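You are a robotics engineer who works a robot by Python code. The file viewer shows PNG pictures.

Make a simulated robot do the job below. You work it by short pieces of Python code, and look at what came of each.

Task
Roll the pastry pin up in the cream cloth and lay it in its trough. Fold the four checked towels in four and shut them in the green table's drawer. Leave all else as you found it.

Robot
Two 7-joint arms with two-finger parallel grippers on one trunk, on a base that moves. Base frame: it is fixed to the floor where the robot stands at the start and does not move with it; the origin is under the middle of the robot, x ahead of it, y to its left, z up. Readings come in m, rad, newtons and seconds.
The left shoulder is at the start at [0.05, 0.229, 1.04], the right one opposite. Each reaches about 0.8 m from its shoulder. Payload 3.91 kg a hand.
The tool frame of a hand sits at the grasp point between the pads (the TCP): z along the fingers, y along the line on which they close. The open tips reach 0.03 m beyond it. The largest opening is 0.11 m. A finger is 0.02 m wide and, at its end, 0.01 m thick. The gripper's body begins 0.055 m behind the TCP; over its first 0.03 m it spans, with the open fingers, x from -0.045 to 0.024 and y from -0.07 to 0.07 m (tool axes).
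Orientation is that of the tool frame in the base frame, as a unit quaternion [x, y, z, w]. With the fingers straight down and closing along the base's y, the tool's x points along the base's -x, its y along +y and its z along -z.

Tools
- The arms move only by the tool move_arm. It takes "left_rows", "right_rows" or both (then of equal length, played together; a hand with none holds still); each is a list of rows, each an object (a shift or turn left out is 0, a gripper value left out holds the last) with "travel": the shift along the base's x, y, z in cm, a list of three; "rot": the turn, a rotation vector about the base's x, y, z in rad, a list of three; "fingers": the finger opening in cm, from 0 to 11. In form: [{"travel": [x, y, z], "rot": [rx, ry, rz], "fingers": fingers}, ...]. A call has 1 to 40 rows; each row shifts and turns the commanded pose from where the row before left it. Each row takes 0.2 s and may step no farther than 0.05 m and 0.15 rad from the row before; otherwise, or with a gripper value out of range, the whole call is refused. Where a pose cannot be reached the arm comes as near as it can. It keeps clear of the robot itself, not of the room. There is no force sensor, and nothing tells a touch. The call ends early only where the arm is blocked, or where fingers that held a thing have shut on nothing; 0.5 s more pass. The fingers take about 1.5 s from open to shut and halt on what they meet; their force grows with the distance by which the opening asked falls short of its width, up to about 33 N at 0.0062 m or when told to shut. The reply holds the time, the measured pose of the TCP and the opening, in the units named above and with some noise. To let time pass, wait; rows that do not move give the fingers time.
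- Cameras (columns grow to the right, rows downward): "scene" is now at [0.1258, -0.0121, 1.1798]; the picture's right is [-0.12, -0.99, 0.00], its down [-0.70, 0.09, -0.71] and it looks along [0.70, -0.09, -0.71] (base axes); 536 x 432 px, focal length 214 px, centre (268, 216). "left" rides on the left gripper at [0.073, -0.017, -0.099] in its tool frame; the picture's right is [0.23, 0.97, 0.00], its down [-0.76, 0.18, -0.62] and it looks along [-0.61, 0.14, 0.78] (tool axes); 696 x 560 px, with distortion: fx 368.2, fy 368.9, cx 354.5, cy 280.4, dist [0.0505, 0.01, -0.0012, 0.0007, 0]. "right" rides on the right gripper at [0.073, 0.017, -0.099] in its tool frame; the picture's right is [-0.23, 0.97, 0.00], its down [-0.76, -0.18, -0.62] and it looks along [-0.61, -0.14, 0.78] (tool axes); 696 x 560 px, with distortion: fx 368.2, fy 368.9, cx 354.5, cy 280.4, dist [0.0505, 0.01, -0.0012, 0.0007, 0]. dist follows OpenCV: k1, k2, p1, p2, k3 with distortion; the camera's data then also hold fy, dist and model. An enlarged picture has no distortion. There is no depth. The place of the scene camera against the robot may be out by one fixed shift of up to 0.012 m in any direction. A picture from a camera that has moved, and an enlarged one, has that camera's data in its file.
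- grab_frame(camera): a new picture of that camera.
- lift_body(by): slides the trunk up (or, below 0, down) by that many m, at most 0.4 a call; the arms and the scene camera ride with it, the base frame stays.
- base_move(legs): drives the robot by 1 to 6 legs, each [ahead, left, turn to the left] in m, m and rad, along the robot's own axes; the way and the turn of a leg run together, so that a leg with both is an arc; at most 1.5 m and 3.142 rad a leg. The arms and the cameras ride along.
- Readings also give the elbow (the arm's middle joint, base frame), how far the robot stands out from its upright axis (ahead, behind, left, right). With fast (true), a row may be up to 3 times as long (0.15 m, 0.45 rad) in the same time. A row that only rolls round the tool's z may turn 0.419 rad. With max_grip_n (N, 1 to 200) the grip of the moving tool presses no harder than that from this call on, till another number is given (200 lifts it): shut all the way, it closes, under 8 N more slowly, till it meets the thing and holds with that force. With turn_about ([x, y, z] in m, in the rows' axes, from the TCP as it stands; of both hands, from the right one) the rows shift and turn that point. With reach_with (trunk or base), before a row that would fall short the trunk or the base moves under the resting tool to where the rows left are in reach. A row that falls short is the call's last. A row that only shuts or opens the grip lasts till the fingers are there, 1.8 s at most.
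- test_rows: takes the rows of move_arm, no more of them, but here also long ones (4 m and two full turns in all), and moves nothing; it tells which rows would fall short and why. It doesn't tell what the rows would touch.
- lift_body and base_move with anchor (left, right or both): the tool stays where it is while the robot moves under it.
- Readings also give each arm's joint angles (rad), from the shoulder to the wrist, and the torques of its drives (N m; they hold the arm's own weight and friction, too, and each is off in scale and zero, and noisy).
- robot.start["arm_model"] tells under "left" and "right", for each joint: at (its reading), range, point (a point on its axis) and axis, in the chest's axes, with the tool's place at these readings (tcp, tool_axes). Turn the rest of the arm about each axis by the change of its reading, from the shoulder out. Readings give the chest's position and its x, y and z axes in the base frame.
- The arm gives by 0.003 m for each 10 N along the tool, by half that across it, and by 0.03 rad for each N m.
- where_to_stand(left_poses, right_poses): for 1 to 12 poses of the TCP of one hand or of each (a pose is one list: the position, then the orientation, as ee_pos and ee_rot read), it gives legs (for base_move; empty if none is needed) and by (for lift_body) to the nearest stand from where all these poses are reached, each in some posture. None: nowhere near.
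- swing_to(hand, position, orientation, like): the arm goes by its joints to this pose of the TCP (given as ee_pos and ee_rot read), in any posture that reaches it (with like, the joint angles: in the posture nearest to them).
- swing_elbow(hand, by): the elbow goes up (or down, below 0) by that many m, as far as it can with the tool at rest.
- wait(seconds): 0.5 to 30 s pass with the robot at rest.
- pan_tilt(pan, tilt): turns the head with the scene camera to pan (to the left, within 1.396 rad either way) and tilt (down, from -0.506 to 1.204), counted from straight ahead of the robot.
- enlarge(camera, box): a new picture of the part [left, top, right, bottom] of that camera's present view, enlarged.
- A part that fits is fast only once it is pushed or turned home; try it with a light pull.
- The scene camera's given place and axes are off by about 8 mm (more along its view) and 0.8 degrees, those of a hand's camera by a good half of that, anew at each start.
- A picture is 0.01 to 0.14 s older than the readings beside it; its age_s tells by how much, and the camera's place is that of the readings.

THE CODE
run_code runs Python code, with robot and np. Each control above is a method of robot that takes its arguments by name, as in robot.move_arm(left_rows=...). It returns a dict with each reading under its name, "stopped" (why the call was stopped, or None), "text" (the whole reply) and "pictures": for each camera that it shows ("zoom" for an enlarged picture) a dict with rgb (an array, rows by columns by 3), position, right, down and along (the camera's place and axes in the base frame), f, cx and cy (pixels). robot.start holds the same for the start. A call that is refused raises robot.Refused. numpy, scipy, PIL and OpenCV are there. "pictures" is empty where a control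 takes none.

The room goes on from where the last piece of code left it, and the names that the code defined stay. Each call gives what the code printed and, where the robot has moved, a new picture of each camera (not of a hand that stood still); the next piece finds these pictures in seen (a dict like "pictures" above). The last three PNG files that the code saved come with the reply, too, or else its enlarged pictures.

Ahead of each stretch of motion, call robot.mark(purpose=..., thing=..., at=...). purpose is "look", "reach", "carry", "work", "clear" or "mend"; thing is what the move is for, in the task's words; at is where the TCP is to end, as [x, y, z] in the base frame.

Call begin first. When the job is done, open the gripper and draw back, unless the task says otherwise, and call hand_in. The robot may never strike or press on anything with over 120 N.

Request:
begin()

```text
The code runs in /workdir/runs/start0.
t: 0.0
left_ee_pos: [0.4627, 0.1281, 0.8804]
left_ee_rot: [-0.003, 1.0, -0.001, 0.003]
left_grip_width: 0.1099
left_joint angles: [1.588, 0.609, -1.499, 1.737, -1.55, 1.644, -2.009]
left_joint torques: [13.39, -0.63, 5.95, -1.76, -0.05, 0.01, 0.0]
left_elbow: [0.3159, 0.39, 1.0458]
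right_ee_pos: [0.3195, -0.1546, 0.8906]
right_ee_rot: [0.003, 1.0, -0.002, -0.001]
right_grip_width: 0.1099
right_joint angles: [1.405, 0.817, -1.234, 2.311, -1.508, 1.812, -1.653]
right_joint torques: [9.0, 0.64, 5.27, -0.26, -0.02, 0.02, 0.05]
right_elbow: [0.274, -0.4419, 1.01]
trunk travel left (down, up): [-0.26, 0.243]
robot x, y, heading: [-0.0011, -0.0026, -0.002]
stands out: [0.51, 0.3, 0.45, 0.51]
chest position: [-0.0001, -0.0001, 1.0403]
chest axes: [[1.0, 0.0, 0.0], [0.0, 1.0, 0.0], [0.0, 0.0, 1.0]]
head pan, tilt: [-0.124, 0.787]
at 0 s; pictures: scene, right, left
```

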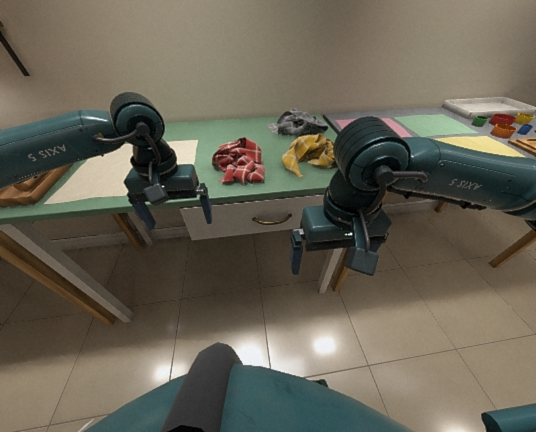

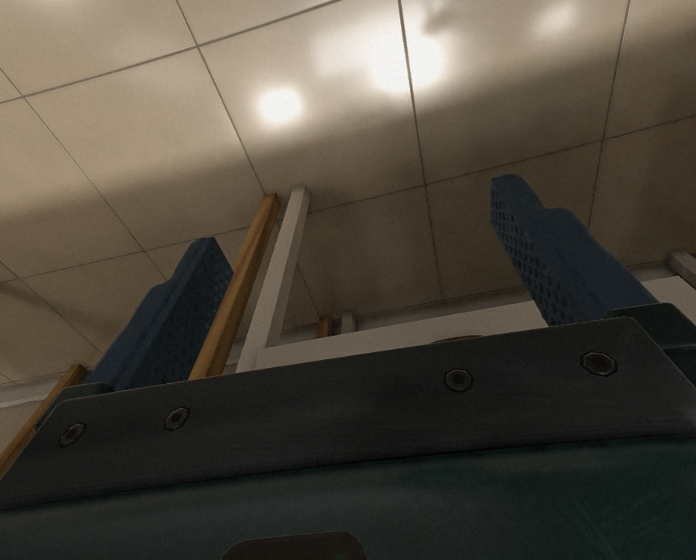

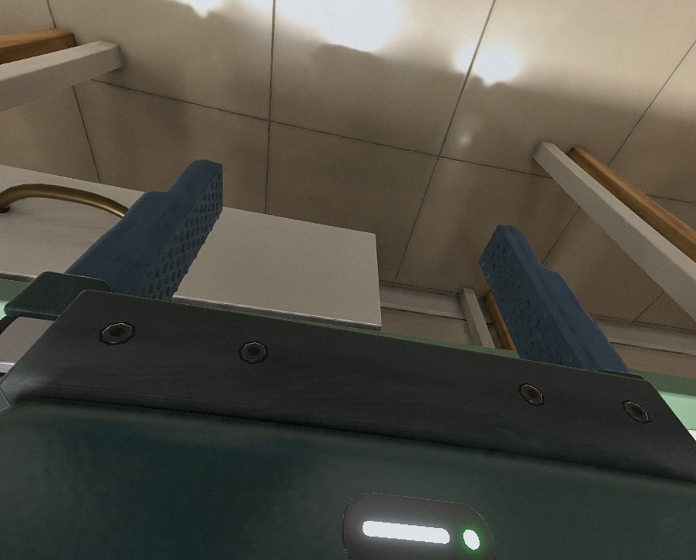

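```python
import os, json
from PIL import Image
print(robot.start.keys())
for k,v in robot.start.items():
    if k not in ('pictures','text'): print(k, v)
print({k:{a:b for a,b in v.items() if a!='rgb'} for k,v in robot.start['pictures'].items()})
r=robot.enlarge(camera='scene', box=[190,90,370,235])
r=robot.enlarge(camera='scene', box=[0,100,200,260])
r=robot.enlarge(camera='scene', box=[336,60,536,220])
print(r['pictures']['zoom']['rgb'].shape)
```

```text
dict_keys(['stopped', 'text', 't', 'left_ee_pos', 'left_ee_rot', 'left_grip_width', 'left_joint angles', 'left_joint torques', 'left_elbow', 'right_ee_pos', 'right_ee_rot', 'right_grip_width', 'right_joint angles', 'right_joint torques', 'right_elbow', 'trunk travel left (down, up)', 'robot x, y, heading', 'stands out', 'chest position', 'chest axes', 'head pan, tilt', 'pictures', 'arm_model'])
stopped None
t 0.0
left_ee_pos [0.4627, 0.1281, 0.8804]
left_ee_rot [-0.003, 1.0, -0.001, 0.003]
left_grip_width 0.1099
left_joint angles [1.588, 0.609, -1.499, 1.737, -1.55, 1.644, -2.009]
left_joint torques [13.39, -0.63, 5.95, -1.76, -0.05, 0.01, 0.0]
left_elbow [0.3159, 0.39, 1.0458]
right_ee_pos [0.3195, -0.1546, 0.8906]
right_ee_rot [0.003, 1.0, -0.002, -0.001]
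right_grip_width 0.1099
right_joint angles [1.405, 0.817, -1.234, 2.311, -1.508, 1.812, -1.653]
right_joint torques [9.0, 0.64, 5.27, -0.26, -0.02, 0.02, 0.05]
right_elbow [0.274, -0.4419, 1.01]
trunk travel left (down, up) [-0.26, 0.243]
robot x, y, heading [-0.0011, -0.0026, -0.002]
stands out [0.51, 0.3, 0.45, 0.51]
chest position [-0.0001, -0.0001, 1.0403]
chest axes [[1.0, 0.0, 0.0], [0.0, 1.0, 0.0], [0.0, 0.0, 1.0]]
head pan, tilt [-0.124, 0.787]
arm_model {'left': {'at': [1.58825, 0.60929, -1.49941, 1.73678, -1.54915, 1.64445, -2.00818], 'range': [[-1.15192, 2.96706], [-0.40143, 2.56563], [-2.56563, 2.56563], [0.03491, 2.51327], [-2.86234, 2.86234], [-2.00713, 2.00713], [-3.00197, 3.00197]], 'point': [[0.05, 0.1646, 0.0], [0.05, 0.229, 0.0], [0.1263, 0.2822, 0.0013], [0.3156, 0.3901, 0.006], [0.3745, 0.3121, 0.0141], [0.4615, 0.1283, 0.0299], [0.4619, 0.1282, -0.0251]], 'axis': [[0.0, -1.0, 0.0], [-0.0174, 0.0, 0.9998], [-0.8199, -0.5723, -0.0142], [0.0582, -0.0586, -0.9966], [-0.4262, 0.9013, -0.0778], [0.9038, 0.4279, 0.0059], [-0.0071, 0.0013, 1.0]], 'slides': [False, False, False, False, False, False, False], 'tcp': [0.4628, 0.128, -0.1601], 'tool_axes': [[-1.0, -0.0048, -0.0071], [-0.0048, 1.0, -0.0014], [0.0071, -0.0013, -1.0]]}, 'right': {'at': [1.40551, 0.81734, -1.23482, 2.31012, -1.50796, 1.8113, -1.65352], 'range': [[-1.15192, 2.96706], [-0.40143, 2.56563], [-2.56563, 2.56563], [0.03491, 2.51327], [-2.86234, 2.86234], [-2.00713, 2.00713], [-3.00197, 3.00197]], 'point': [[0.05, -0.1646, 0.0], [0.05, -0.229, 0.0], [0.1128, -0.2968, -0.0105], [0.2739, -0.4422, -0.0307], [0.3021, -0.3513, -0.0071], [0.3199, -0.1537, 0.0403], [0.3198, -0.154, -0.0147]], 'axis': [[0.0, -1.0, 0.0], [-0.1645, 0.0, -0.9864], [0.6748, -0.7294, -0.1125], [-0.0819, -0.2256, 0.9708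], [0.0873, 0.9687, 0.2324], [-0.996, 0.0895, 0.0014], [-0.0019, -0.0057, -1.0]], 'slides': [False, False, False, False, False, False, False], 'tcp': [0.3196, -0.1547, -0.1497], 'tool_axes': [[-1.0, 0.0069, 0.0018], [0.0069, 1.0, -0.0057], [-0.0019, -0.0057, -1.0]]}}
{'scene': {'position': array([ 0.1258, -0.0121,  1.1798]), 'right': array([-0.1239, -0.9923,  0.    ]), 'down': array([-0.7023,  0.0877, -0.7064]), 'along': array([ 0.701 , -0.0876, -0.7078]), 'f': 213.5, 'cx': 268.0, 'cy': 216.0, 'age_s': 0.04}, 'right': {'position': array([ 0.2468, -0.1366,  0.9892]), 'right': array([ 0.2339,  0.9722, -0.007 ]), 'down': array([ 0.7616, -0.1787,  0.6228]), 'along': array([ 0.6043, -0.151 , -0.7824]), 'f': 368.2, 'cx': 354.5, 'cy': 280.4, 'fy': 368.9, 'dist': array([ 0.0505,  0.01  , -0.0012,  0.0007,  0.    ]), 'model': 'radial', 'age_s': 0.054}, 'left': {'position': array([0.3892, 0.1117, 0.9793]), 'right': array([-0.2317,  0.9727, -0.004 ]), 'down': array([0.7564, 0.1828, 0.6281]), 'along': array([ 0.6117,  0.1425, -0.7782]), 'f': 368.2, 'cx': 354.5, 'cy': 280.4, 'fy': 368.9, 'dist': array([ 0.0505,  0.01  , -0.0012,  0.0007,  0.    ]), 'model': 'radial', 'age_s': 0.049}}
(432, 536, 3)
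at 0 s; pictures: 002_zoom.png, 003_zoom.png, 004_zoom.png
```

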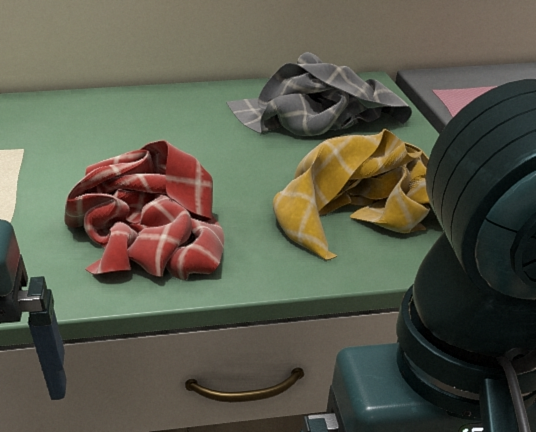

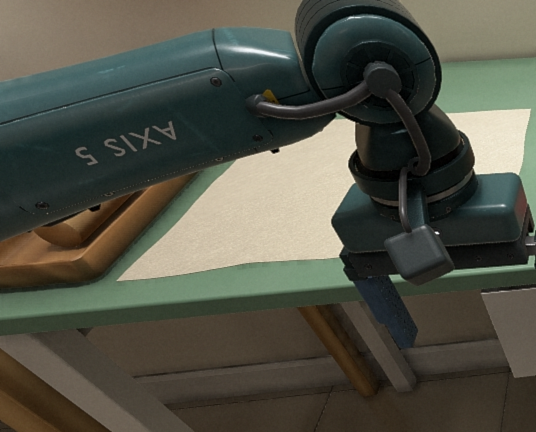

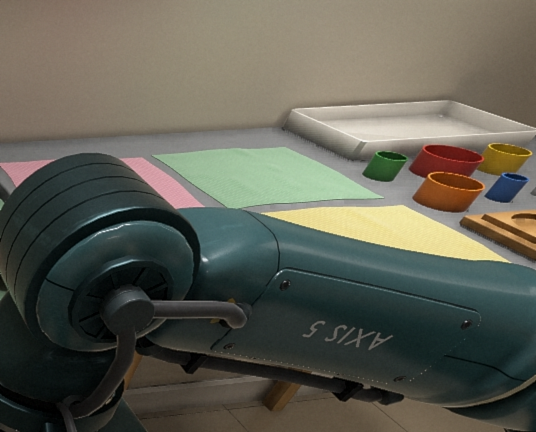

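```python
robot.mark(purpose='look', thing='pastry pin, trough and the fourth towel', at=[0.4627,0.1281,0.8804])
r=robot.pan_tilt(pan=0.75, tilt=0.6)
print(r['text'])
```

```text
t: 1.6
left_ee_pos: [0.4627, 0.1281, 0.8804]
left_ee_rot: [-0.003, 1.0, -0.001, 0.003]
left_grip_width: 0.1099
left_joint angles: [1.588, 0.609, -1.499, 1.737, -1.55, 1.644, -2.009]
left_joint torques: [13.34, -0.49, 6.0, -1.76, -0.04, 0.02, -0.05]
left_elbow: [0.3159, 0.39, 1.0458]
right_ee_pos: [0.3194, -0.1546, 0.8906]
right_ee_rot: [0.003, 1.0, -0.002, -0.001]
right_grip_width: 0.1099
right_joint angles: [1.405, 0.817, -1.234, 2.311, -1.508, 1.812, -1.653]
right_joint torques: [9.01, 0.79, 4.96, -0.19, 0.0, 0.05, 0.06]
right_elbow: [0.274, -0.4419, 1.01]
trunk travel left (down, up): [-0.26, 0.243]
robot x, y, heading: [-0.0011, -0.0026, -0.002]
stands out: [0.51, 0.3, 0.45, 0.51]
chest position: [-0.0001, -0.0001, 1.0403]
chest axes: [[1.0, 0.0, 0.0], [0.0, 1.0, 0.0], [0.0, 0.0, 1.0]]
head pan, tilt: [0.749, 0.599]
at 2 s; pictures: scene
```

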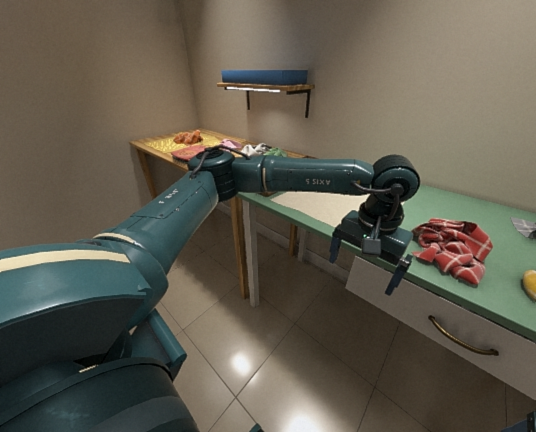

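```python
r=robot.enlarge(camera='scene', box=[120,95,300,205])
r=robot.enlarge(camera='scene', box=[200,50,330,130])
r=robot.enlarge(camera='scene', box=[220,120,320,190])
```

```text
at 2 s; pictures: 007_zoom.png, 008_zoom.png, 009_zoom.png
```

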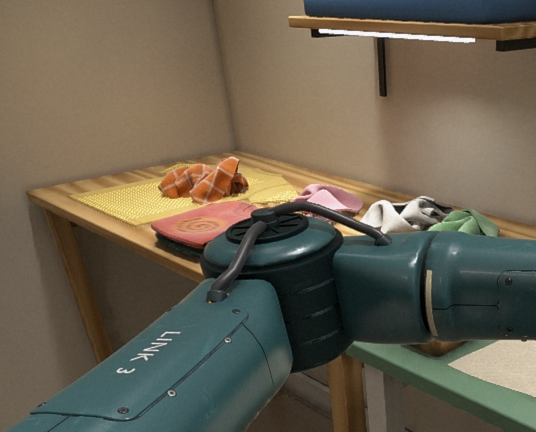

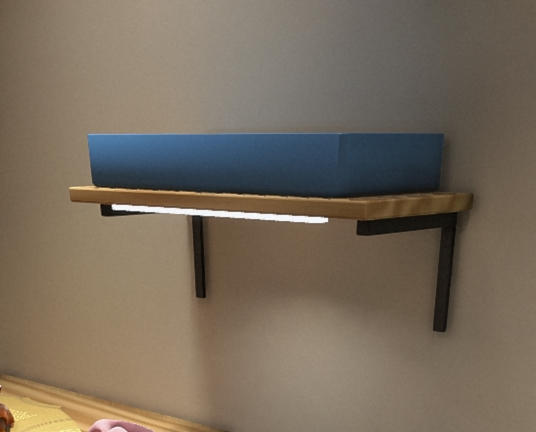

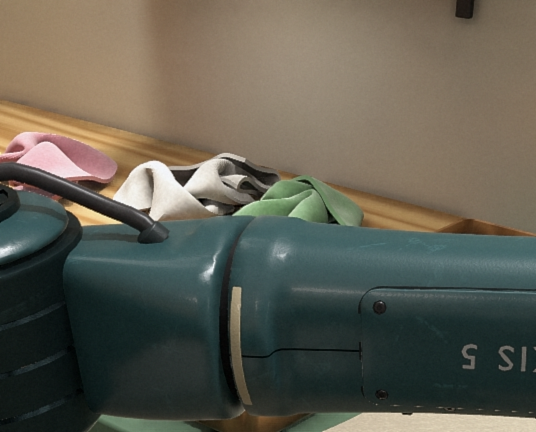

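```python
import cv2, pickle
from scipy.spatial.transform import Rotation as R, Slerp
from PIL import ImageDraw
P0=robot.start['pictures']
P1=dict(seen)
def ray(p,u,v):
    if 'dist' in p and p.get('dist') is not None:
        K=np.array([[p['f'],0,p['cx']],[0,p.get('fy',p['f']),p['cy']],[0,0,1]])
        x,y=cv2.undistortPoints(np.array([[[u,v]]],float),K,np.array(p['dist']))[0,0]
    else:
        x=(u-p['cx'])/p['f']; y=(v-p['cy'])/p['f']
    d=np.array(p['along'])+x*np.array(p['right'])+y*np.array(p['down'])
    return np.array(p['position']), d/np.linalg.norm(d)
def onz(p,u,v,z):
    o,d=ray(p,u,v); return o+d*(z-o[2])/d[2]
def proj(p,X):
    X=np.atleast_2d(np.array(X,float))-np.array(p['position'])
    z=X@p['along']; x=X@p['right']/z; y=X@p['down']/z
    if 'dist' in p and p.get('dist') is not None:
        k1,k2,p1,p2,k3=p['dist']; r2=x*x+y*y; f=1+k1*r2+k2*r2*r2+k3*r2**3
        x,y=x*f+2*p1*x*y+p2*(r2+2*x*x), y*f+p1*(r2+2*y*y)+2*p2*x*y
    return np.c_[p['cx']+p['f']*x, p['cy']+p.get('fy',p['f'])*y]
def tri(*obs):
    A=np.zeros((3,3)); b=np.zeros(3); rs=[]
    for p,u,v in obs:
        o,d=ray(p,u,v); M=np.eye(3)-np.outer(d,d); A+=M; b+=M@o; rs.append((o,M))
    X=np.linalg.solve(A,b)
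    return X.round(4), [round(float(np.linalg.norm(M@(X-o))),4) for o,M in rs]
def zoom(cam,box):
    return robot.enlarge(camera=cam,box=[int(b) for b in box])['pictures']['zoom']
Z0=zoom('scene',[400,190,536,300])
robot.mark(purpose='look', thing='cream cloth, pastry pin and trough', at=[0.4627,0.1281,1.12])
r=robot.lift_body(by=0.24)
r=robot.pan_tilt(pan=0.3, tilt=0.75)
print(r['text'])
```

```text
t: 6.4
left_ee_pos: [0.4627, 0.1277, 1.1202]
left_ee_rot: [-0.003, 1.0, -0.001, 0.003]
left_grip_width: 0.1099
left_joint angles: [1.592, 0.609, -1.501, 1.737, -1.546, 1.644, -2.009]
left_joint torques: [13.39, -0.76, 6.01, -1.81, -0.04, 0.01, -0.03]
left_elbow: [0.3162, 0.39, 1.286]
right_ee_pos: [0.3196, -0.1544, 1.1302]
right_ee_rot: [0.003, 1.0, -0.002, -0.001]
right_grip_width: 0.1099
right_joint angles: [1.408, 0.817, -1.236, 2.309, -1.506, 1.81, -1.653]
right_joint torques: [9.09, 0.52, 5.16, -0.37, -0.02, 0.04, 0.04]
right_elbow: [0.2739, -0.4419, 1.2489]
trunk travel left (down, up): [-0.5, 0.003]
robot x, y, heading: [-0.0011, -0.0026, -0.002]
stands out: [0.51, 0.3, 0.45, 0.51]
chest position: [-0.0, -0.0001, 1.2792]
chest axes: [[1.0, 0.0, 0.0], [0.0, 1.0, 0.0], [0.0, 0.0, 1.0]]
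head pan, tilt: [0.298, 0.75]
at 6 s; pictures: scene, right, left, 010_zoom.png
```

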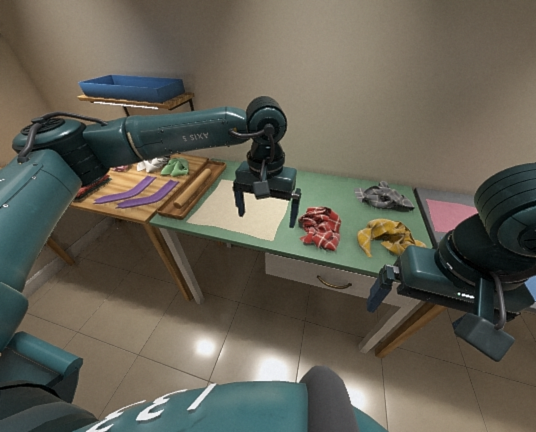

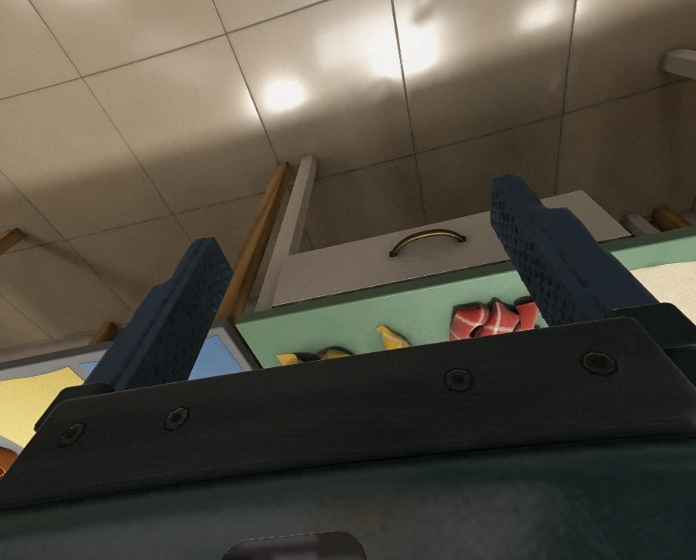

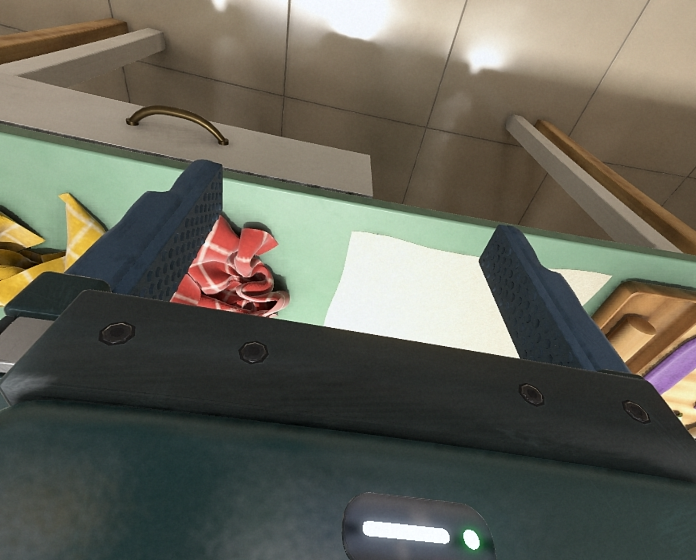

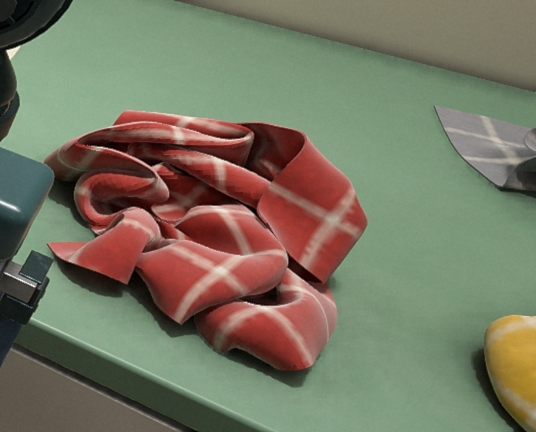

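```python
P2=dict(seen)
Z1=zoom('scene',[145,140,255,230])
Z2=zoom('scene',[180,150,310,255])
Z3=zoom('left',[536,240,696,400])
```

```text
at 6 s; pictures: 014_zoom.png, 015_zoom.png, 016_zoom.png
```

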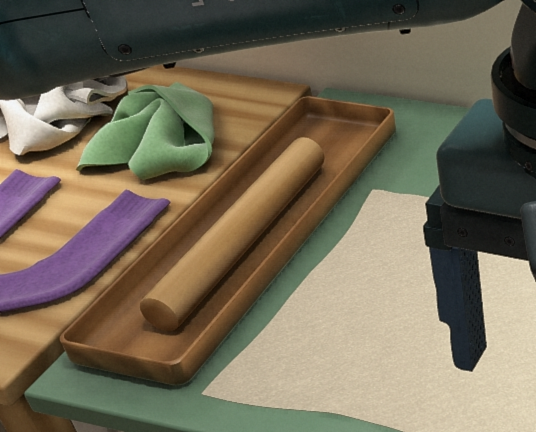

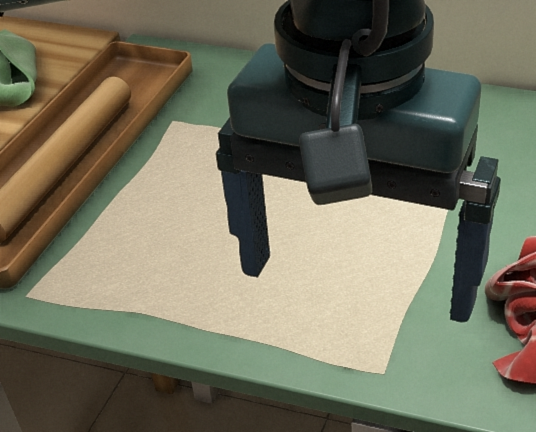

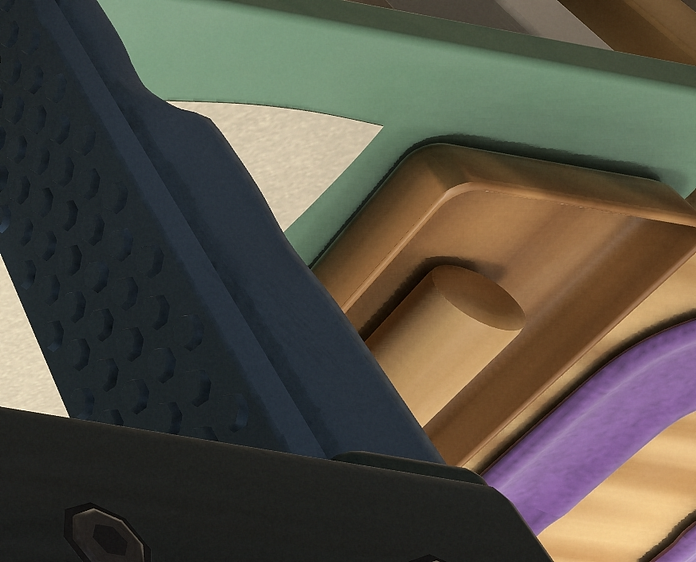

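```python
print('cloth FL',tri((Z2,26,296),(Z3,383,126)))
print('cloth FL',tri((Z2,26,296),(Z3,383,126),(P0['scene'],117*200/536,100+280*160/432)))
print('cloth FR',tri((Z2,385,374),(P2['left'],352,231)))
print('pin end',tri((Z1,159,316),(Z3,477,298)))
print('handle R',tri((P2['left'],131,121),(P2['right'],393,253),(P0['scene'],190+298*180/536,90+372*145/432)))
print('handle L',tri((P2['left'],222,142),(P2['right'],463,238),(P0['scene'],190+191*180/536,90+385*145/432)))
print('yellow tip',tri((P2['left'],61,195),(P2['right'],377,327),(P0['scene'],190+328*180/536,90+260*145/432)))
print('drawer BL',tri((P2['left'],370,155),(P2['right'],582,190),(P0['left'],376,234)))
print('leg foot',tri((P2['left'],164,39),(P2['right'],314,158),(P0['left'],121,48),(P0['right'],308,189)))
for z in (0.74,0.75,0.76):
    print(z,[onz(Z2,u,v,z).round(3) for u,v in [(26,296),(385,374),(173,121)]], onz(Z3,383,126,z).round(3), onz(P2['left'],352,231,z).round(3))
```

```text
cloth FL (array([0.6253, 0.5375, 0.8015]), [0.0005, 0.0005])
cloth FL (array([0.6309, 0.5427, 0.7937]), [0.0015, 0.0026, 0.0034])
cloth FR (array([0.6454, 0.1675, 0.7877]), [0.0003, 0.0003])
pin end (array([0.6846, 0.6138, 0.8228]), [0.0003, 0.0003])
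handle R (array([ 0.6196, -0.1543,  0.6783]), [0.0054, 0.0086, 0.0062])
handle L (array([ 0.6165, -0.0331,  0.6779]), [0.0046, 0.008, 0.006])
yellow tip (array([ 0.6962, -0.2009,  0.7758]), [0.0054, 0.0111, 0.0115])
drawer BL (array([0.6113, 0.1852, 0.6059]), [0.0072, 0.0109, 0.0043])
leg foot (array([ 0.6605, -0.3842, -0.0332]), [0.0062, 0.0082, 0.0115, 0.0091])
0.74 [array([0.676, 0.589, 0.74 ]), array([0.684, 0.178, 0.74 ]), array([1.039, 0.588, 0.74 ])] [0.66 0.6  0.74] [0.674 0.173 0.74 ]
0.75 [array([0.667, 0.58 , 0.75 ]), array([0.676, 0.176, 0.75 ]), array([1.026, 0.58 , 0.75 ])] [0.654 0.589 0.75 ] [0.668 0.172 0.75 ]
0.76 [array([0.659, 0.572, 0.76 ]), array([0.668, 0.174, 0.76 ]), array([1.012, 0.572, 0.76 ])] [0.648 0.579 0.76 ] [0.662 0.171 0.76 ]
at 6 s; pictures: none, as the robot has not moved
```

```python
zt=0.77
print('trough rim',[onz(Z1,u,v,zt+0.025).round(3) for u,v in [(59,338),(180,366),(396,109),(303,96)]])
print('pin',[onz(Z1,u,v,zt+0.03).round(3) for u,v in [(159,316),(306,155)]])
print('cloth',[onz(Z2,u,v,zt).round(3) for u,v in [(26,296),(385,374),(173,121)]],onz(P0['scene'],198,140,zt).round(3))
print('table',[onz(Z1,u,v,zt).round(3) for u,v in [(24,396),(330,87)]], onz(P2['right'],236,322,zt).round(3),onz(P2['scene'],413,186,zt).round(3))
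def show(p,name,box=None,s=2,pts=None,grid=0):
    im=Image.fromarray(np.array(p['rgb']).astype(np.uint8))
    if box is None: box=[0,0,im.width,im.height]
    im=im.crop(box).resize((int((box[2]-box[0])*s),int((box[3]-box[1])*s)),Image.BICUBIC)
    d=ImageDraw.Draw(im)
    if grid:
        for u in range((box[0]//grid+1)*grid,box[2],grid):
            d.line([((u+.5-box[0])*s,0),((u+.5-box[0])*s,8)],fill=(255,255,0)); d.text(((u-box[0])*s+2,8),str(u),fill=(255,255,0))
        for v in range((box[1]//grid+1)*grid,box[3],grid):
            d.line([(0,(v+.5-box[1])*s),(8,(v+.5-box[1])*s)],fill=(255,255,0)); d.text((9,(v-box[1])*s-4),str(v),fill=(255,255,0))
    if pts is not None:
        for i,(u,v) in enumerate(pts):
            x,y=(u+.5-box[0])*s,(v+.5-box[1])*s
            d.ellipse([x-2,y-2,x+2,y+2],outline=(0,255,255)); d.text((x+4,y-4),str(i),fill=(0,255,255))
    im.save(name)
Z4=zoom('scene',[250,215,450,376])
Z5=zoom('left',[0,60,400,382])
Z6=zoom('right',[220,110,620,432])
print({k:v for k,v in Z4.items() if k!='rgb'})
```

```text
trough rim [array([0.656, 0.71 , 0.795]), array([0.656, 0.582, 0.795]), array([1.134, 0.595, 0.795]), array([1.13 , 0.72 , 0.795])]
pin [array([0.705, 0.636, 0.8  ]), array([1.   , 0.643, 0.8  ])]
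cloth [array([0.651, 0.564, 0.77 ]), array([0.66 , 0.172, 0.77 ]), array([0.999, 0.563, 0.77 ])] [1.016 0.173 0.77 ]
table [array([0.601, 0.715, 0.77 ]), array([1.202, 0.725, 0.77 ])] [ 0.644 -0.448  0.77 ] [ 1.239 -0.427  0.77 ]
{'position': array([0.1242, 0.0292, 1.4222]), 'right': array([ 0.2945, -0.9556,  0.    ]), 'down': array([-0.6519, -0.2009, -0.7312]), 'along': array([ 0.6988,  0.2154, -0.6821]), 'f': 572.2, 'cx': 48.2, 'cy': 2.9, 'age_s': 0.044}
at 6 s; pictures: 017_zoom.png, 018_zoom.png, 019_zoom.png
```

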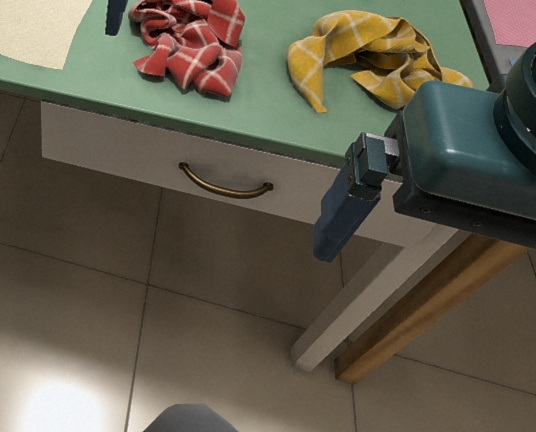

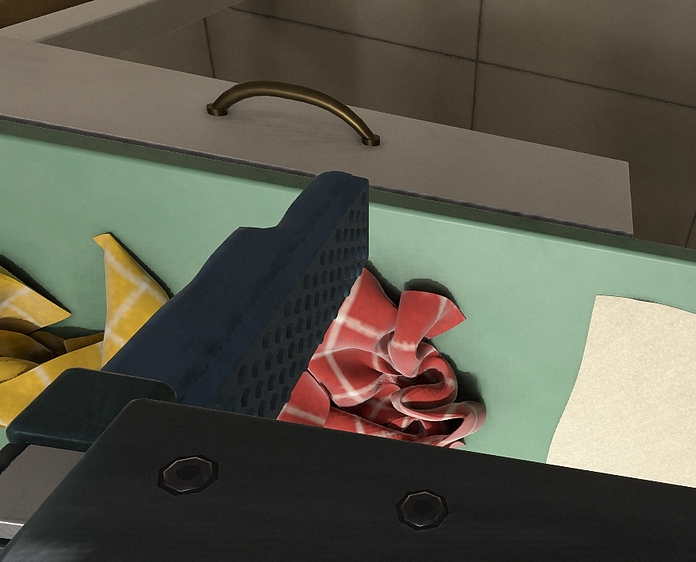

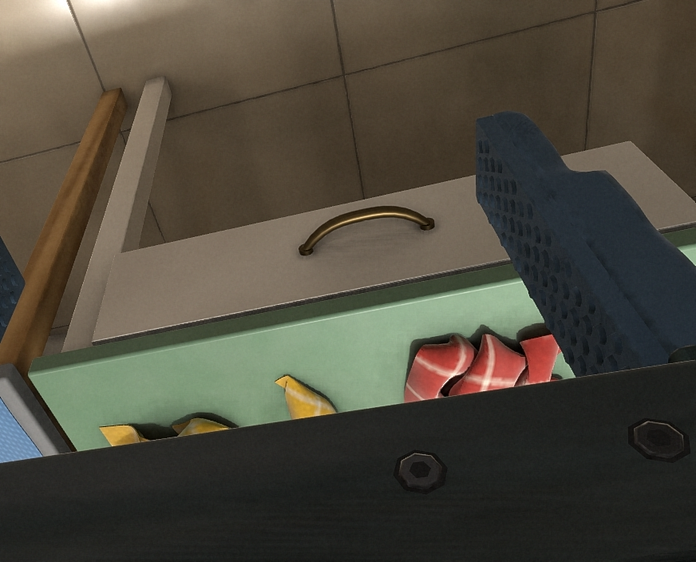

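```python
from scipy.optimize import least_squares
CAL={c:np.zeros(6) for c in ('scene','left','right')}
def tag(p,c):
    p['cam']=c; return p
for PP in (P0,P1,P2):
    for c,p in PP.items():
        if c in CAL: tag(p,c)
for p in (Z0,Z1,Z2,Z4): tag(p,'scene')
for p in (Z3,Z5): tag(p,'left')
tag(Z6,'right')
def corr(p,cal=None):
    cal=(CAL if cal is None else cal)[p['cam']]
    M=np.c_[p['right'],p['down'],p['along']]
    U,_,Vt=np.linalg.svd(M); M=U@Vt
    q=dict(p); q['position']=np.array(p['position'])+M@cal[:3]
    M2=M@R.from_rotvec(cal[3:]).as_matrix()
    q['right'],q['down'],q['along']=M2[:,0],M2[:,1],M2[:,2]
    return q
def s0(u,v): return (P0['scene'],190+(u+.5)*180/536-.5,90+(v+.5)*145/432-.5)
OBS={
'hL':[(Z4,184,167),(Z5,370,141),(Z6,427,224),s0(191,385)],
'hR':[(Z4,268,188),(Z5,216,109),(Z6,306,250),s0(298,372)],
'dBL':[(Z4,43,158),(Z5,628,161),(Z6,632,141),(P0['left'],376,234)],
'ytip':[(Z4,327,111),(Z5,93,238),(Z6,274,381),s0(337,256)],
'cFR':[(Z4,62,69),(Z5,596,295),(Z2,385,374)],
'cFL':[(Z2,26,296),(Z3,383,126),(Z1,202,394),(P0['scene'],117*200/536,100+280*160/432)],
'floorG':[(Z4,148,285),(Z5,476,61),(Z6,343,74),(P0['left'],270,121),(P0['right'],426,184)],
'floorH':[(P2['left'],427,126),(P0['left'],439,156),(P2['right'],568,113),(P0['right'],604,139)],
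'floorI':[(P2['right'],227,33),(P0['right'],197,46),(P0['scene'],368,365)],
'rtip':[(Z4,134,65),(Z5,466,319),(Z0,48,243),s0(85,270)],
'pin':[(Z1,159,316),(Z3,477,298)],
}
KNOWN={}  # name -> (xyz, sigma)
def bundle(verbose=True):
    names=list(OBS); X0=np.array([tri(*OBS[n])[0] if len(OBS[n])>1 else KNOWN[n][0] for n in names])
    cams=list(CAL)
    sg={'scene':[.006,.006,.009,.009,.009,.009],'left':[.003,.003,.004,.005,.005,.005],'right':[.003,.003,.004,.005,.005,.005]}
    def res(x):
        cal={c:x[6*i:6*i+6] for i,c in enumerate(cams)}; X=x[18:].reshape(-1,3); out=[]
        for c in cams: out+=list(cal[c]/np.array(sg[c]))
        for n,Xi in zip(names,X):
            for p,u,v in OBS[n]:
                q=corr(p,cal); dist=np.linalg.norm(Xi-q['position'])
                s=np.hypot(1.2,p['f']*np.hypot(0.0012/dist,0.001))
                out+=list((proj(q,Xi)[0]-[u,v])/s)
            if n.startswith('floor'): out.append(Xi[2]/0.002)
            if n in KNOWN: out+=list((Xi-KNOWN[n][0])/KNOWN[n][1])
        return np.array(out)
    x0=np.r_[np.concatenate([CAL[c] for c in cams]),X0.ravel()]
    s=least_squares(res,x0,loss='soft_l1',f_scale=1.5)
    for i,c in enumerate(cams): CAL[c]=s.x[6*i:6*i+6]
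    X=s.x[18:].reshape(-1,3)
    if verbose:
        for c in cams: print(c,CAL[c].round(4))
        for n,Xi in zip(names,X): print(n,Xi.round(4),[tuple((proj(corr(p),Xi)[0]-[u,v]).round(0).astype(int).tolist()) for p,u,v in OBS[n]])
    return dict(zip(names,X))
PT=bundle()
# project finger tips
def tool(r,h): return np.array(r[h+'_ee_pos']),R.from_quat(r[h+'_ee_rot'])
def tips(r,h):
    p,Rm=tool(r,h); w=r[h+'_grip_width']/2
    return np.array([p+Rm.apply([x,s*y,0.03]) for s in(-1,1) for x in(-.01,.01) for y in (w,w+.01)])
show(Z2,'a.png',box=[200,200,500,340],s=3,pts=proj(corr(Z2),tips(r,'left')),grid=20)
show(Z5,'b.png',box=[260,130,420,260],s=4,pts=proj(corr(Z5),tips(r,'left')),grid=20)
show(Z6,'c.png',box=[440,80,600,210],s=4,pts=proj(corr(Z6),tips(r,'right')),grid=20)
```

```text
scene [ 0.006  -0.0022 -0.0081  0.0039 -0.0017 -0.0008]
left [-0.0022  0.0018 -0.0024 -0.0038 -0.0037  0.0046]
right [ 0.0038 -0.0069 -0.0002  0.0009  0.0063 -0.0043]
hL [ 0.6093 -0.0331  0.6898] [(0, -1), (0, 0), (0, 0), (1, 0)]
hR [ 0.6111 -0.1508  0.6912] [(1, -2), (0, 0), (0, -1), (0, 1)]
dBL [0.6026 0.1817 0.6226] [(-1, -1), (0, 1), (0, -1), (-1, -1)]
ytip [ 0.685  -0.2011  0.791 ] [(0, 0), (0, 0), (1, 0), (0, 0)]
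cFR [0.6439 0.1628 0.7984] [(1, 0), (0, 0), (0, 0)]
cFL [0.6356 0.5441 0.7962] [(0, 1), (0, 2), (0, 1), (0, 0)]
floorG [ 7.133e-01 -4.120e-02 -2.000e-04] [(-1, 1), (0, 0), (1, 1), (-1, -1), (-1, 1)]
floorH [6.985e-01 4.111e-01 1.000e-04] [(0, 1), (1, 0), (-4, 0), (1, 0)]
floorI [ 0.277  -0.5038  0.    ] [(0, 0), (1, 0), (0, 0)]
rtip [0.6891 0.0693 0.796 ] [(-2, -3), (0, -1), (1, 1), (0, 0)]
pin [0.6979 0.6243 0.8167] [(0, 0), (0, 0)]
at 6 s; pictures: a.png, b.png, c.png
```

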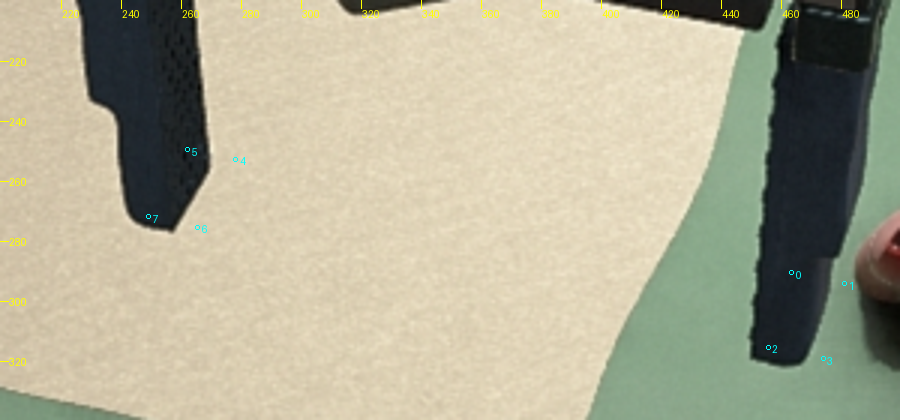

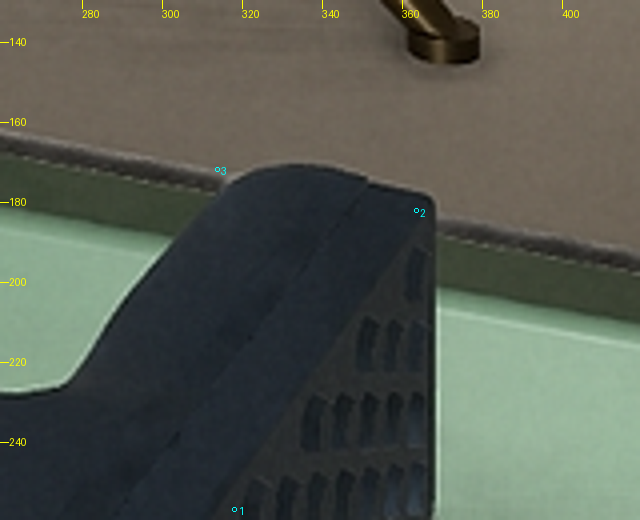

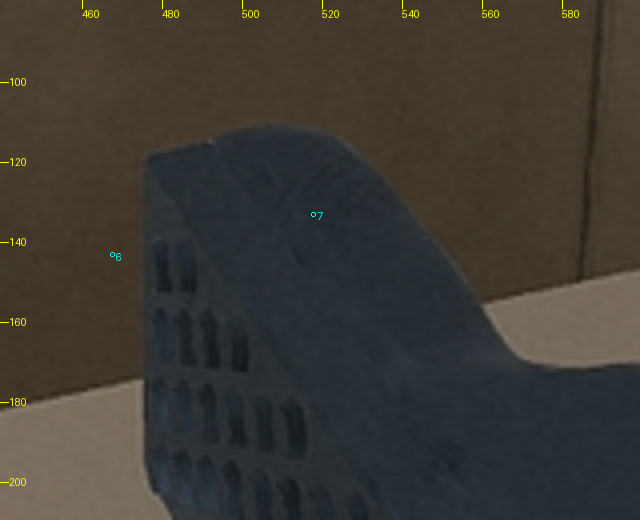

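```python
R2=r
def tp(r,h,x,s):
    p,Rm=tool(r,h); return p+Rm.apply([x,s*r[h+'_grip_width']/2,0.03])
def addtip(n,r,h,x,s,obs,sig=0.0008):
    OBS[n]=obs; KNOWN[n]=(tp(r,h,x,s),sig)
addtip('L1',R2,'left',.01,-1,[(Z5,368,178),(Z2,450,319)])
addtip('L2',R2,'left',-.01,-1,[(Z5,368,260)])
addtip('L3',R2,'left',.01,1,[(P2['left'],499,225),(Z2,257,277)])
addtip('L4',R2,'left',-.01,1,[(P2['left'],479,259),(Z2,269,255)])
addtip('R1',R2,'right',.01,1,[(Z6,476,118)])
addtip('R2',R2,'right',-.01,1,[(Z6,476,199)])
addtip('R3',R2,'right',.01,-1,[(P2['right'],213,236)])
addtip('R4',R2,'right',-.01,-1,[(P2['right'],234,271)])
PT=bundle()
def on(p,u,v,z): return onz(corr(p),u,v,z)
def TRI(*obs): return tri(*[(corr(p),u,v) for p,u,v in obs])
zt=0.793
print('trough rim',[on(Z1,u,v,zt+0.025).round(3) for u,v in [(59,338),(180,366),(396,109),(303,96)]])
print('pin',[on(Z1,u,v,zt+0.025).round(3) for u,v in [(159,316),(306,155)]])
print('cloth',[on(Z2,u,v,zt).round(3) for u,v in [(26,296),(385,374),(173,121)]],on(P0['scene'],198,140,zt).round(3))
print('table',[on(Z1,u,v,zt).round(3) for u,v in [(24,396),(330,87)]], on(Z6,28,372,zt).round(3),on(P2['scene'],413,186,zt).round(3))
show(Z1,'a.png',box=[40,240,260,400],s=4,grid=20)
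show(Z3,'b.png',box=[380,120,620,380],s=3,grid=20)
```

```text
scene [ 0.0107 -0.0039 -0.0083  0.0036 -0.0033 -0.0016]
left [-0.0031  0.0028 -0.003  -0.0051 -0.0062  0.0027]
right [ 0.0017 -0.0013 -0.0011  0.003   0.0051 -0.0056]
hL [ 0.612  -0.036   0.6903] [(0, -1), (0, 0), (0, -1), (0, 0)]
hR [ 0.6139 -0.1542  0.6917] [(1, -1), (0, 0), (0, -2), (0, 0)]
dBL [0.605  0.1794 0.6229] [(-1, -1), (0, 1), (0, -2), (-1, 0)]
ytip [ 0.6879 -0.2044  0.792 ] [(1, 0), (0, 1), (1, -1), (0, 0)]
cFR [0.6466 0.1606 0.7984] [(0, 0), (-1, 0), (-1, 0)]
cFL [0.6364 0.5409 0.7978] [(0, 1), (0, 2), (0, 1), (0, 0)]
floorG [ 7.161e-01 -4.490e-02 -2.000e-04] [(-1, 1), (1, 0), (1, 2), (-1, -1), (-1, 1)]
floorH [7.007e-01 4.081e-01 1.000e-04] [(0, 1), (1, -1), (-4, 0), (1, 0)]
floorI [ 0.2779 -0.5094  0.    ] [(0, 1), (1, 0), (1, 0)]
rtip [0.6903 0.0672 0.7984] [(-2, -3), (0, -1), (1, 2), (0, -1)]
pin [0.6985 0.6208 0.8183] [(0, 0), (0, 0)]
L1 [0.4533 0.0723 1.0903] [(1, -1), (-1, -1)]
L2 [0.4732 0.0726 1.0904] [(2, 0)]
L3 [0.4529 0.1828 1.0903] [(0, -2), (1, 0)]
L4 [0.4723 0.183  1.0901] [(0, 1), (2, 1)]
R1 [ 0.3098 -0.0996  1.1   ] [(1, 1)]
R2 [ 0.3297 -0.0997  1.0999] [(1, 2)]
R3 [ 0.3093 -0.2093  1.1004] [(-1, 0)]
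R4 [ 0.329  -0.2093  1.1001] [(-1, 3)]
trough rim [array([0.646, 0.69 , 0.818]), array([0.646, 0.563, 0.818]), array([1.118, 0.579, 0.818]), array([1.113, 0.702, 0.818])]
pin [array([0.699, 0.621, 0.818]), array([0.992, 0.631, 0.818])]
cloth [array([0.642, 0.546, 0.793]), array([0.651, 0.161, 0.793]), array([0.985, 0.548, 0.793])] [0.989 0.161 0.793]
table [array([0.592, 0.695, 0.793]), array([1.185, 0.709, 0.793])] [ 0.625 -0.429  0.793] [ 1.222 -0.425  0.793]
at 6 s; pictures: a.png, b.png
```

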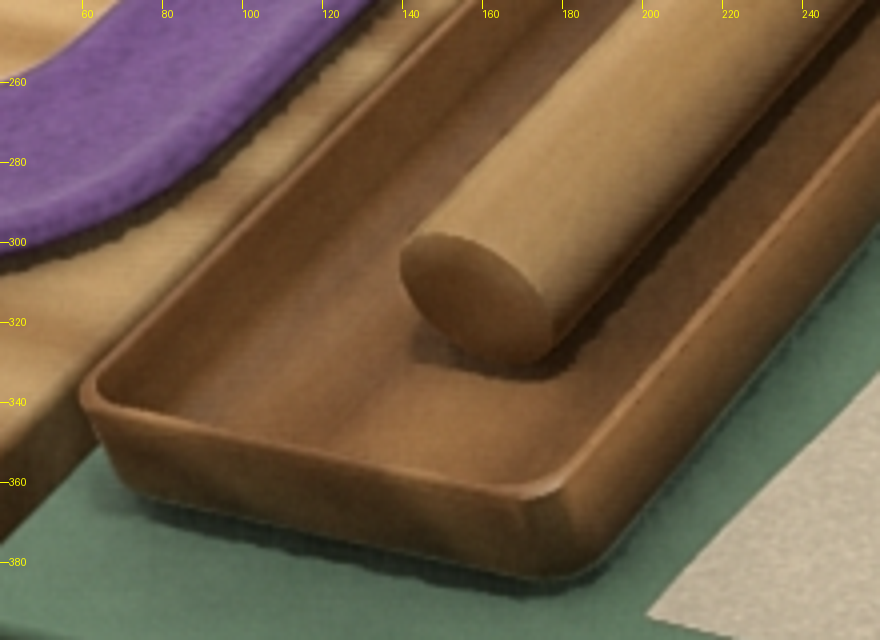

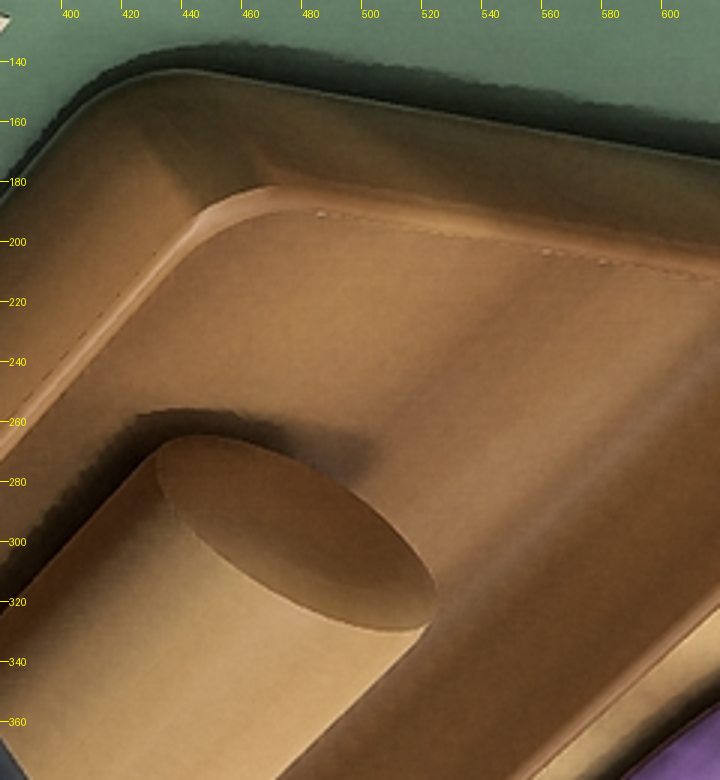

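```python
def onx(p,u,v,x):
    o,d=ray(corr(p),u,v); return o+d*(x-o[0])/d[0]
E=np.array([onx(Z3,u,v,0.6985) for u,v in [(432,275),(450,264),(480,274),(510,294),(524,318),(505,330),(470,317),(445,298)]])
s=least_squares(lambda c:np.hypot(E[:,1]-c[0],E[:,2]-c[1])-c[2],[.62,.82,.02]); print('pin circle',s.x.round(4))

H=('left','right')
ST={'r':R2}
CMD={h:[np.array(R2[h+'_ee_pos']),R.from_quat(R2[h+'_ee_rot']),0.11] for h in H}
def ori(yaw,tx=0,ty=0):
    """tool down, camera side at heading yaw (deg); then fingers tipped toward +x by tx deg and toward +y by ty deg"""
    a=np.radians(yaw); x=np.array([np.cos(a),np.sin(a),0]); z=np.array([0,0,-1.]); y=np.cross(z,x)
    return R.from_rotvec(np.radians([ty,-tx,0]))*R.from_matrix(np.c_[x,y,z])
def sync(r,hands=H):
    for h in hands:
        CMD[h][0]=np.array(r[h+'_ee_pos']); CMD[h][1]=R.from_quat(r[h+'_ee_rot'])
def rep(r,full=False):
    ST['r']=r
    for c,p in r.get('pictures',{}).items():
        if c in CAL: tag(p,c)
    s='t %.1f stopped=%s base=%s chest z %.3f'%(r['t'],r['stopped'],r['robot x, y, heading'],r['chest position'][2])
    for h in H:
        p,Rm=tool(r,h)
        s+='\n %s %s err %s mm, %.3f rad, grip %.4f, q %s'%(h,p.round(4),((p-CMD[h][0])*1000).round(1),(Rm*CMD[h][1].inv()).magnitude(),r[h+'_grip_width'],np.round(r[h+'_joint angles'],2).tolist())
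        if full: s+='\n    tq %s elbow %s'%(r[h+'_joint torques'],r[h+'_elbow'])
    print(s)
    extra=[l for l in r['text'].split('\n') if not any(l.startswith(k) for k in ('t:','left_','right_','trunk travel','robot x','stands out','chest','head pan'))]
    if extra: print(' !',' | '.join(extra))
    return r
def W(p=None,R_=None,g=None,v=None):
    return dict(p=None if p is None else np.array(p,float),R=R_,g=g,v=v)
def plan(left=None,right=None,v=0.2,w=0.65,smooth=True,minrows=1):
    wp={h:x for h,x in (('left',left),('right',right)) if x is not None}
    wp={h:([x] if isinstance(x,dict) else list(x)) for h,x in wp.items()}
    n=max(len(x) for x in wp.values())
    K={}
    for h,x in wp.items():
        x=x+[W()]*(n-len(x)); ks=[list(CMD[h])]
        for a in x: ks.append([ks[-1][0] if a['p'] is None else a['p'], ks[-1][1] if a['R'] is None else a['R'], ks[-1][2] if a['g'] is None else a['g']])
        K[h]=ks; wp[h]=x
    T=[0]
    for i in range(n):
        vs=[wp[h][i]['v'] for h in wp if wp[h][i]['v']]; vv=min(vs) if vs else v
        d=max(max(np.linalg.norm(K[h][i+1][0]-K[h][i][0])/vv,(K[h][i+1][1]*K[h][i][1].inv()).magnitude()/w,abs(K[h][i+1][2]-K[h][i][2])/min(0.075,vv)) for h in wp)
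        T.append(T[-1]+max(d,0.05))
    T=np.array(T); N=max(minrows,int(np.ceil(T[-1]/0.2-1e-6)))
    ts=np.linspace(0,T[-1],N+1); out={}
    for h in wp:
        Pp=np.c_[[np.interp(ts,T,[k[0][j] for k in K[h]]) for j in range(3)]].T
        G=np.interp(ts,T,[k[2] for k in K[h]])
        Rs=Slerp(T,R.concatenate([k[1] for k in K[h]]))(np.clip(ts,0,T[-1]))
        Q=Rs.as_quat()
        for i in range(1,len(Q)):
            if Q[i]@Q[i-1]<0: Q[i]*=-1
        A=np.c_[Pp,Q,G]
        if smooth and N>2:
            A=np.r_[A[:1],A[:1],A,A[-1:],A[-1:]]
            A=0.25*A[:-2]+0.5*A[1:-1]+0.25*A[2:]
        out[h]=[(a[:3],R.from_quat(a[3:7]),a[7]) for a in A]
    return out
def torows(seq):
    rows=[]
    for a,b in zip(seq[:-1],seq[1:]):
        row={'travel':[float(x) for x in (b[0]-a[0])*100],'rot':[float(x) for x in (b[1]*a[1].inv()).as_rotvec()]}
        if abs(b[2]-a[2])>1e-6: row['fingers']=float(np.clip(b[2]*100,0,11))
        rows.append(row)
    return rows
def play(out,full=False,quiet=False,**kw):
    N=len(next(iter(out.values())))-1; r=None
    for i in range(0,N,40):
        r=robot.move_arm(**{h+'_rows':torows(s[i:i+41]) for h,s in out.items()},**kw)
        for h,s in out.items(): CMD[h]=list(s[min(i+40,N)])
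        if r['stopped']:
            rep(r,full); sync(r,list(out)); raise RuntimeError('stopped: %s'%r['stopped'])
    if quiet:
        ST['r']=r
        for c,p in r.get('pictures',{}).items():
            if c in CAL: tag(p,c)
        return r
    return rep(r,full)
def go(left=None,right=None,v=0.2,w=0.65,smooth=True,minrows=1,**kw):
    return play(plan(left,right,v,w,smooth,minrows),**kw)
def test(left=None,right=None):
    out=plan(left,right,v=0.6,w=2.0,smooth=False)
    r=robot.test_rows(**{h+'_rows':torows(s) for h,s in out.items()})
    print(r['text']); return r
def grab(c): return tag(robot.grab_frame(camera=c)['pictures'][c],c)
def zoom(cam,box):
    return tag(robot.enlarge(camera=cam,box=[int(b) for b in box])['pictures']['zoom'],cam)
Lw=[W([0.45,0.2,1.12],ori(-90)),W([0.44,0.27,1.12],ori(0),0.075)]
Rw=[W([0.35,-0.19,1.125],ori(90)),W([0.38,-0.22,1.12],ori(0),0.05)]
test(Lw,Rw)
```

```text
pin circle [0.6223 0.8167 0.0202]
every row is in reach
at 6 s; pictures: scene
```

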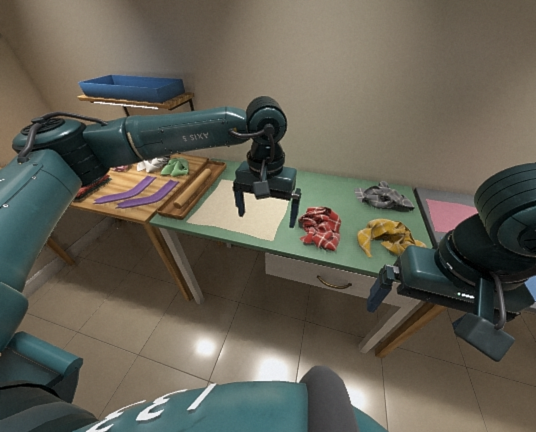

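```python
robot.mark(purpose='reach', thing='pastry pin', at=[0.845,0.626,0.83])
r=go(Lw,Rw,w=0.7,full=True)
print(r['stands out'])
```

```text
t 11.7 stopped=None base=[-0.0011, -0.0026, -0.002] chest z 1.282
 left [0.4396 0.2706 1.1203] err [-0.4  0.6  0.3] mm, 0.003 rad, grip 0.0753, q [1.59, 1.02, -1.5, 1.88, -1.54, 1.65, 0.86]
    tq [10.73, -1.04, 5.78, -1.95, -0.05, 0.03, 0.0] elbow [0.2279, 0.483, 1.2869]
 right [ 0.3795 -0.22    1.1207] err [-0.5  0.   0.7] mm, 0.003 rad, grip 0.0513, q [1.46, 1.0, -1.34, 2.13, -1.55, 1.72, 1.12]
    tq [9.69, 0.56, 6.01, -0.02, -0.05, 0.08, 0.02] elbow [0.2332, -0.4791, 1.2661]
 ! left joints allow a turn about the tool's z of: [3.84, -2.094] | right joints allow a turn about the tool's z of: [1.745, -4.014]
[0.54, 0.3, 0.55, 0.54]
at 12 s; pictures: scene, right, left
```

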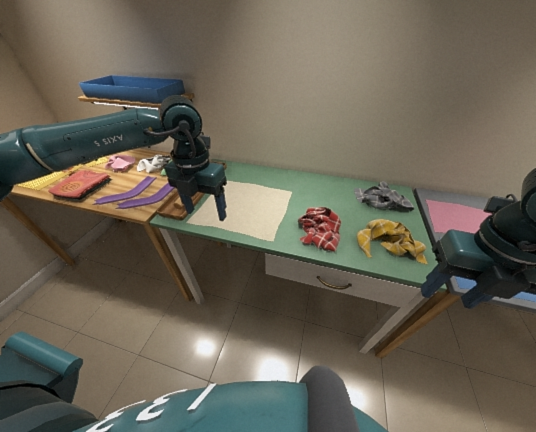

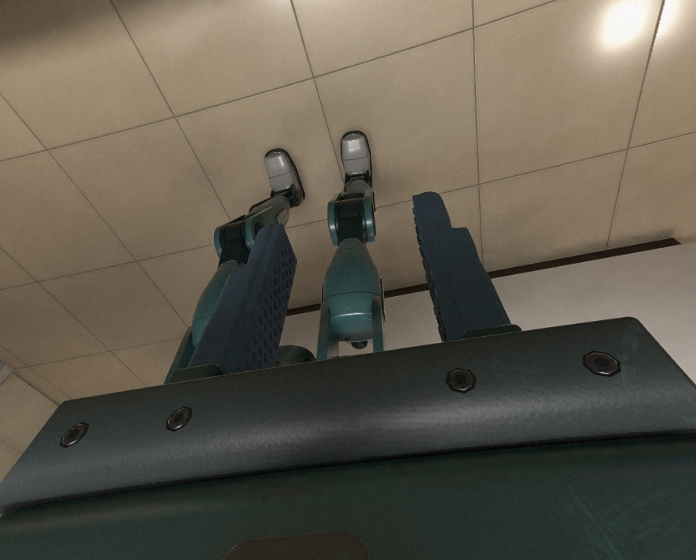

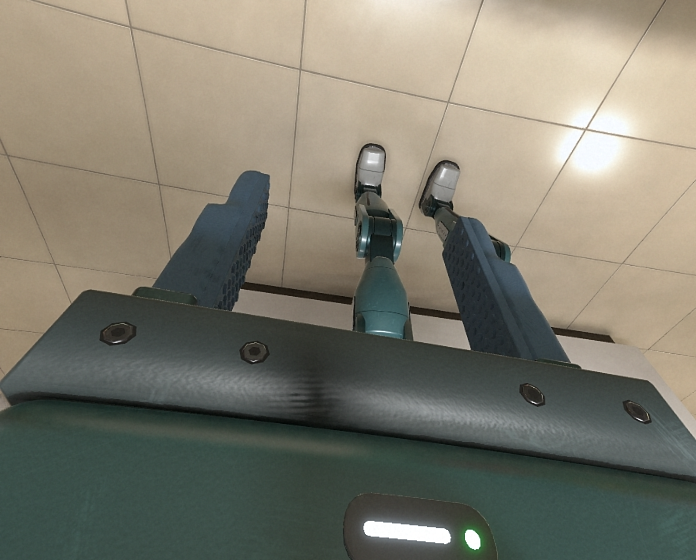

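```python
P3={c:tag(dict(p),c) for c,p in seen.items()}
print(TRI((P3['left'],371,143),(P3['right'],277,149)),TRI((P3['left'],448,161),(P3['right'],353,131)))
def base(legs,**kw):
    r=robot.base_move(legs=legs,**kw); sync(r); return rep(r)
def lift(by,**kw):
    r=robot.lift_body(by=by,**kw); sync(r); return rep(r)
def head(pan,tilt):
    r=robot.pan_tilt(pan=pan,tilt=tilt); ST['r']=r; return r
r=base([[0.38,0.353,0.0]])
r=lift(-0.11)
r=head(0.1,0.8)
```

```text
(array([ 0.0732,  0.135 , -0.1239]), [0.0091, 0.0091]) (array([ 0.0834, -0.1482, -0.0894]), [0.0088, 0.0088])
t 15.4 stopped=None base=[0.3739, 0.3545, -0.003] chest z 1.282
 left [0.8134 0.6247 1.1203] err [0. 0. 0.] mm, 0.000 rad, grip 0.0753, q [1.59, 1.02, -1.5, 1.88, -1.54, 1.65, 0.85]
 right [0.7531 0.1336 1.1208] err [0. 0. 0.] mm, 0.000 rad, grip 0.0513, q [1.46, 1.0, -1.34, 2.13, -1.55, 1.72, 1.12]
t 17.3 stopped=None base=[0.3742, 0.3547, -0.003] chest z 1.172
 left [0.8143 0.6253 1.0103] err [0. 0. 0.] mm, 0.000 rad, grip 0.0753, q [1.58, 1.02, -1.5, 1.88, -1.54, 1.65, 0.85]
 right [0.7538 0.1338 1.011 ] err [0. 0. 0.] mm, 0.000 rad, grip 0.0513, q [1.46, 1.0, -1.34, 2.13, -1.55, 1.72, 1.12]
at 18 s; pictures: scene, right, left
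```

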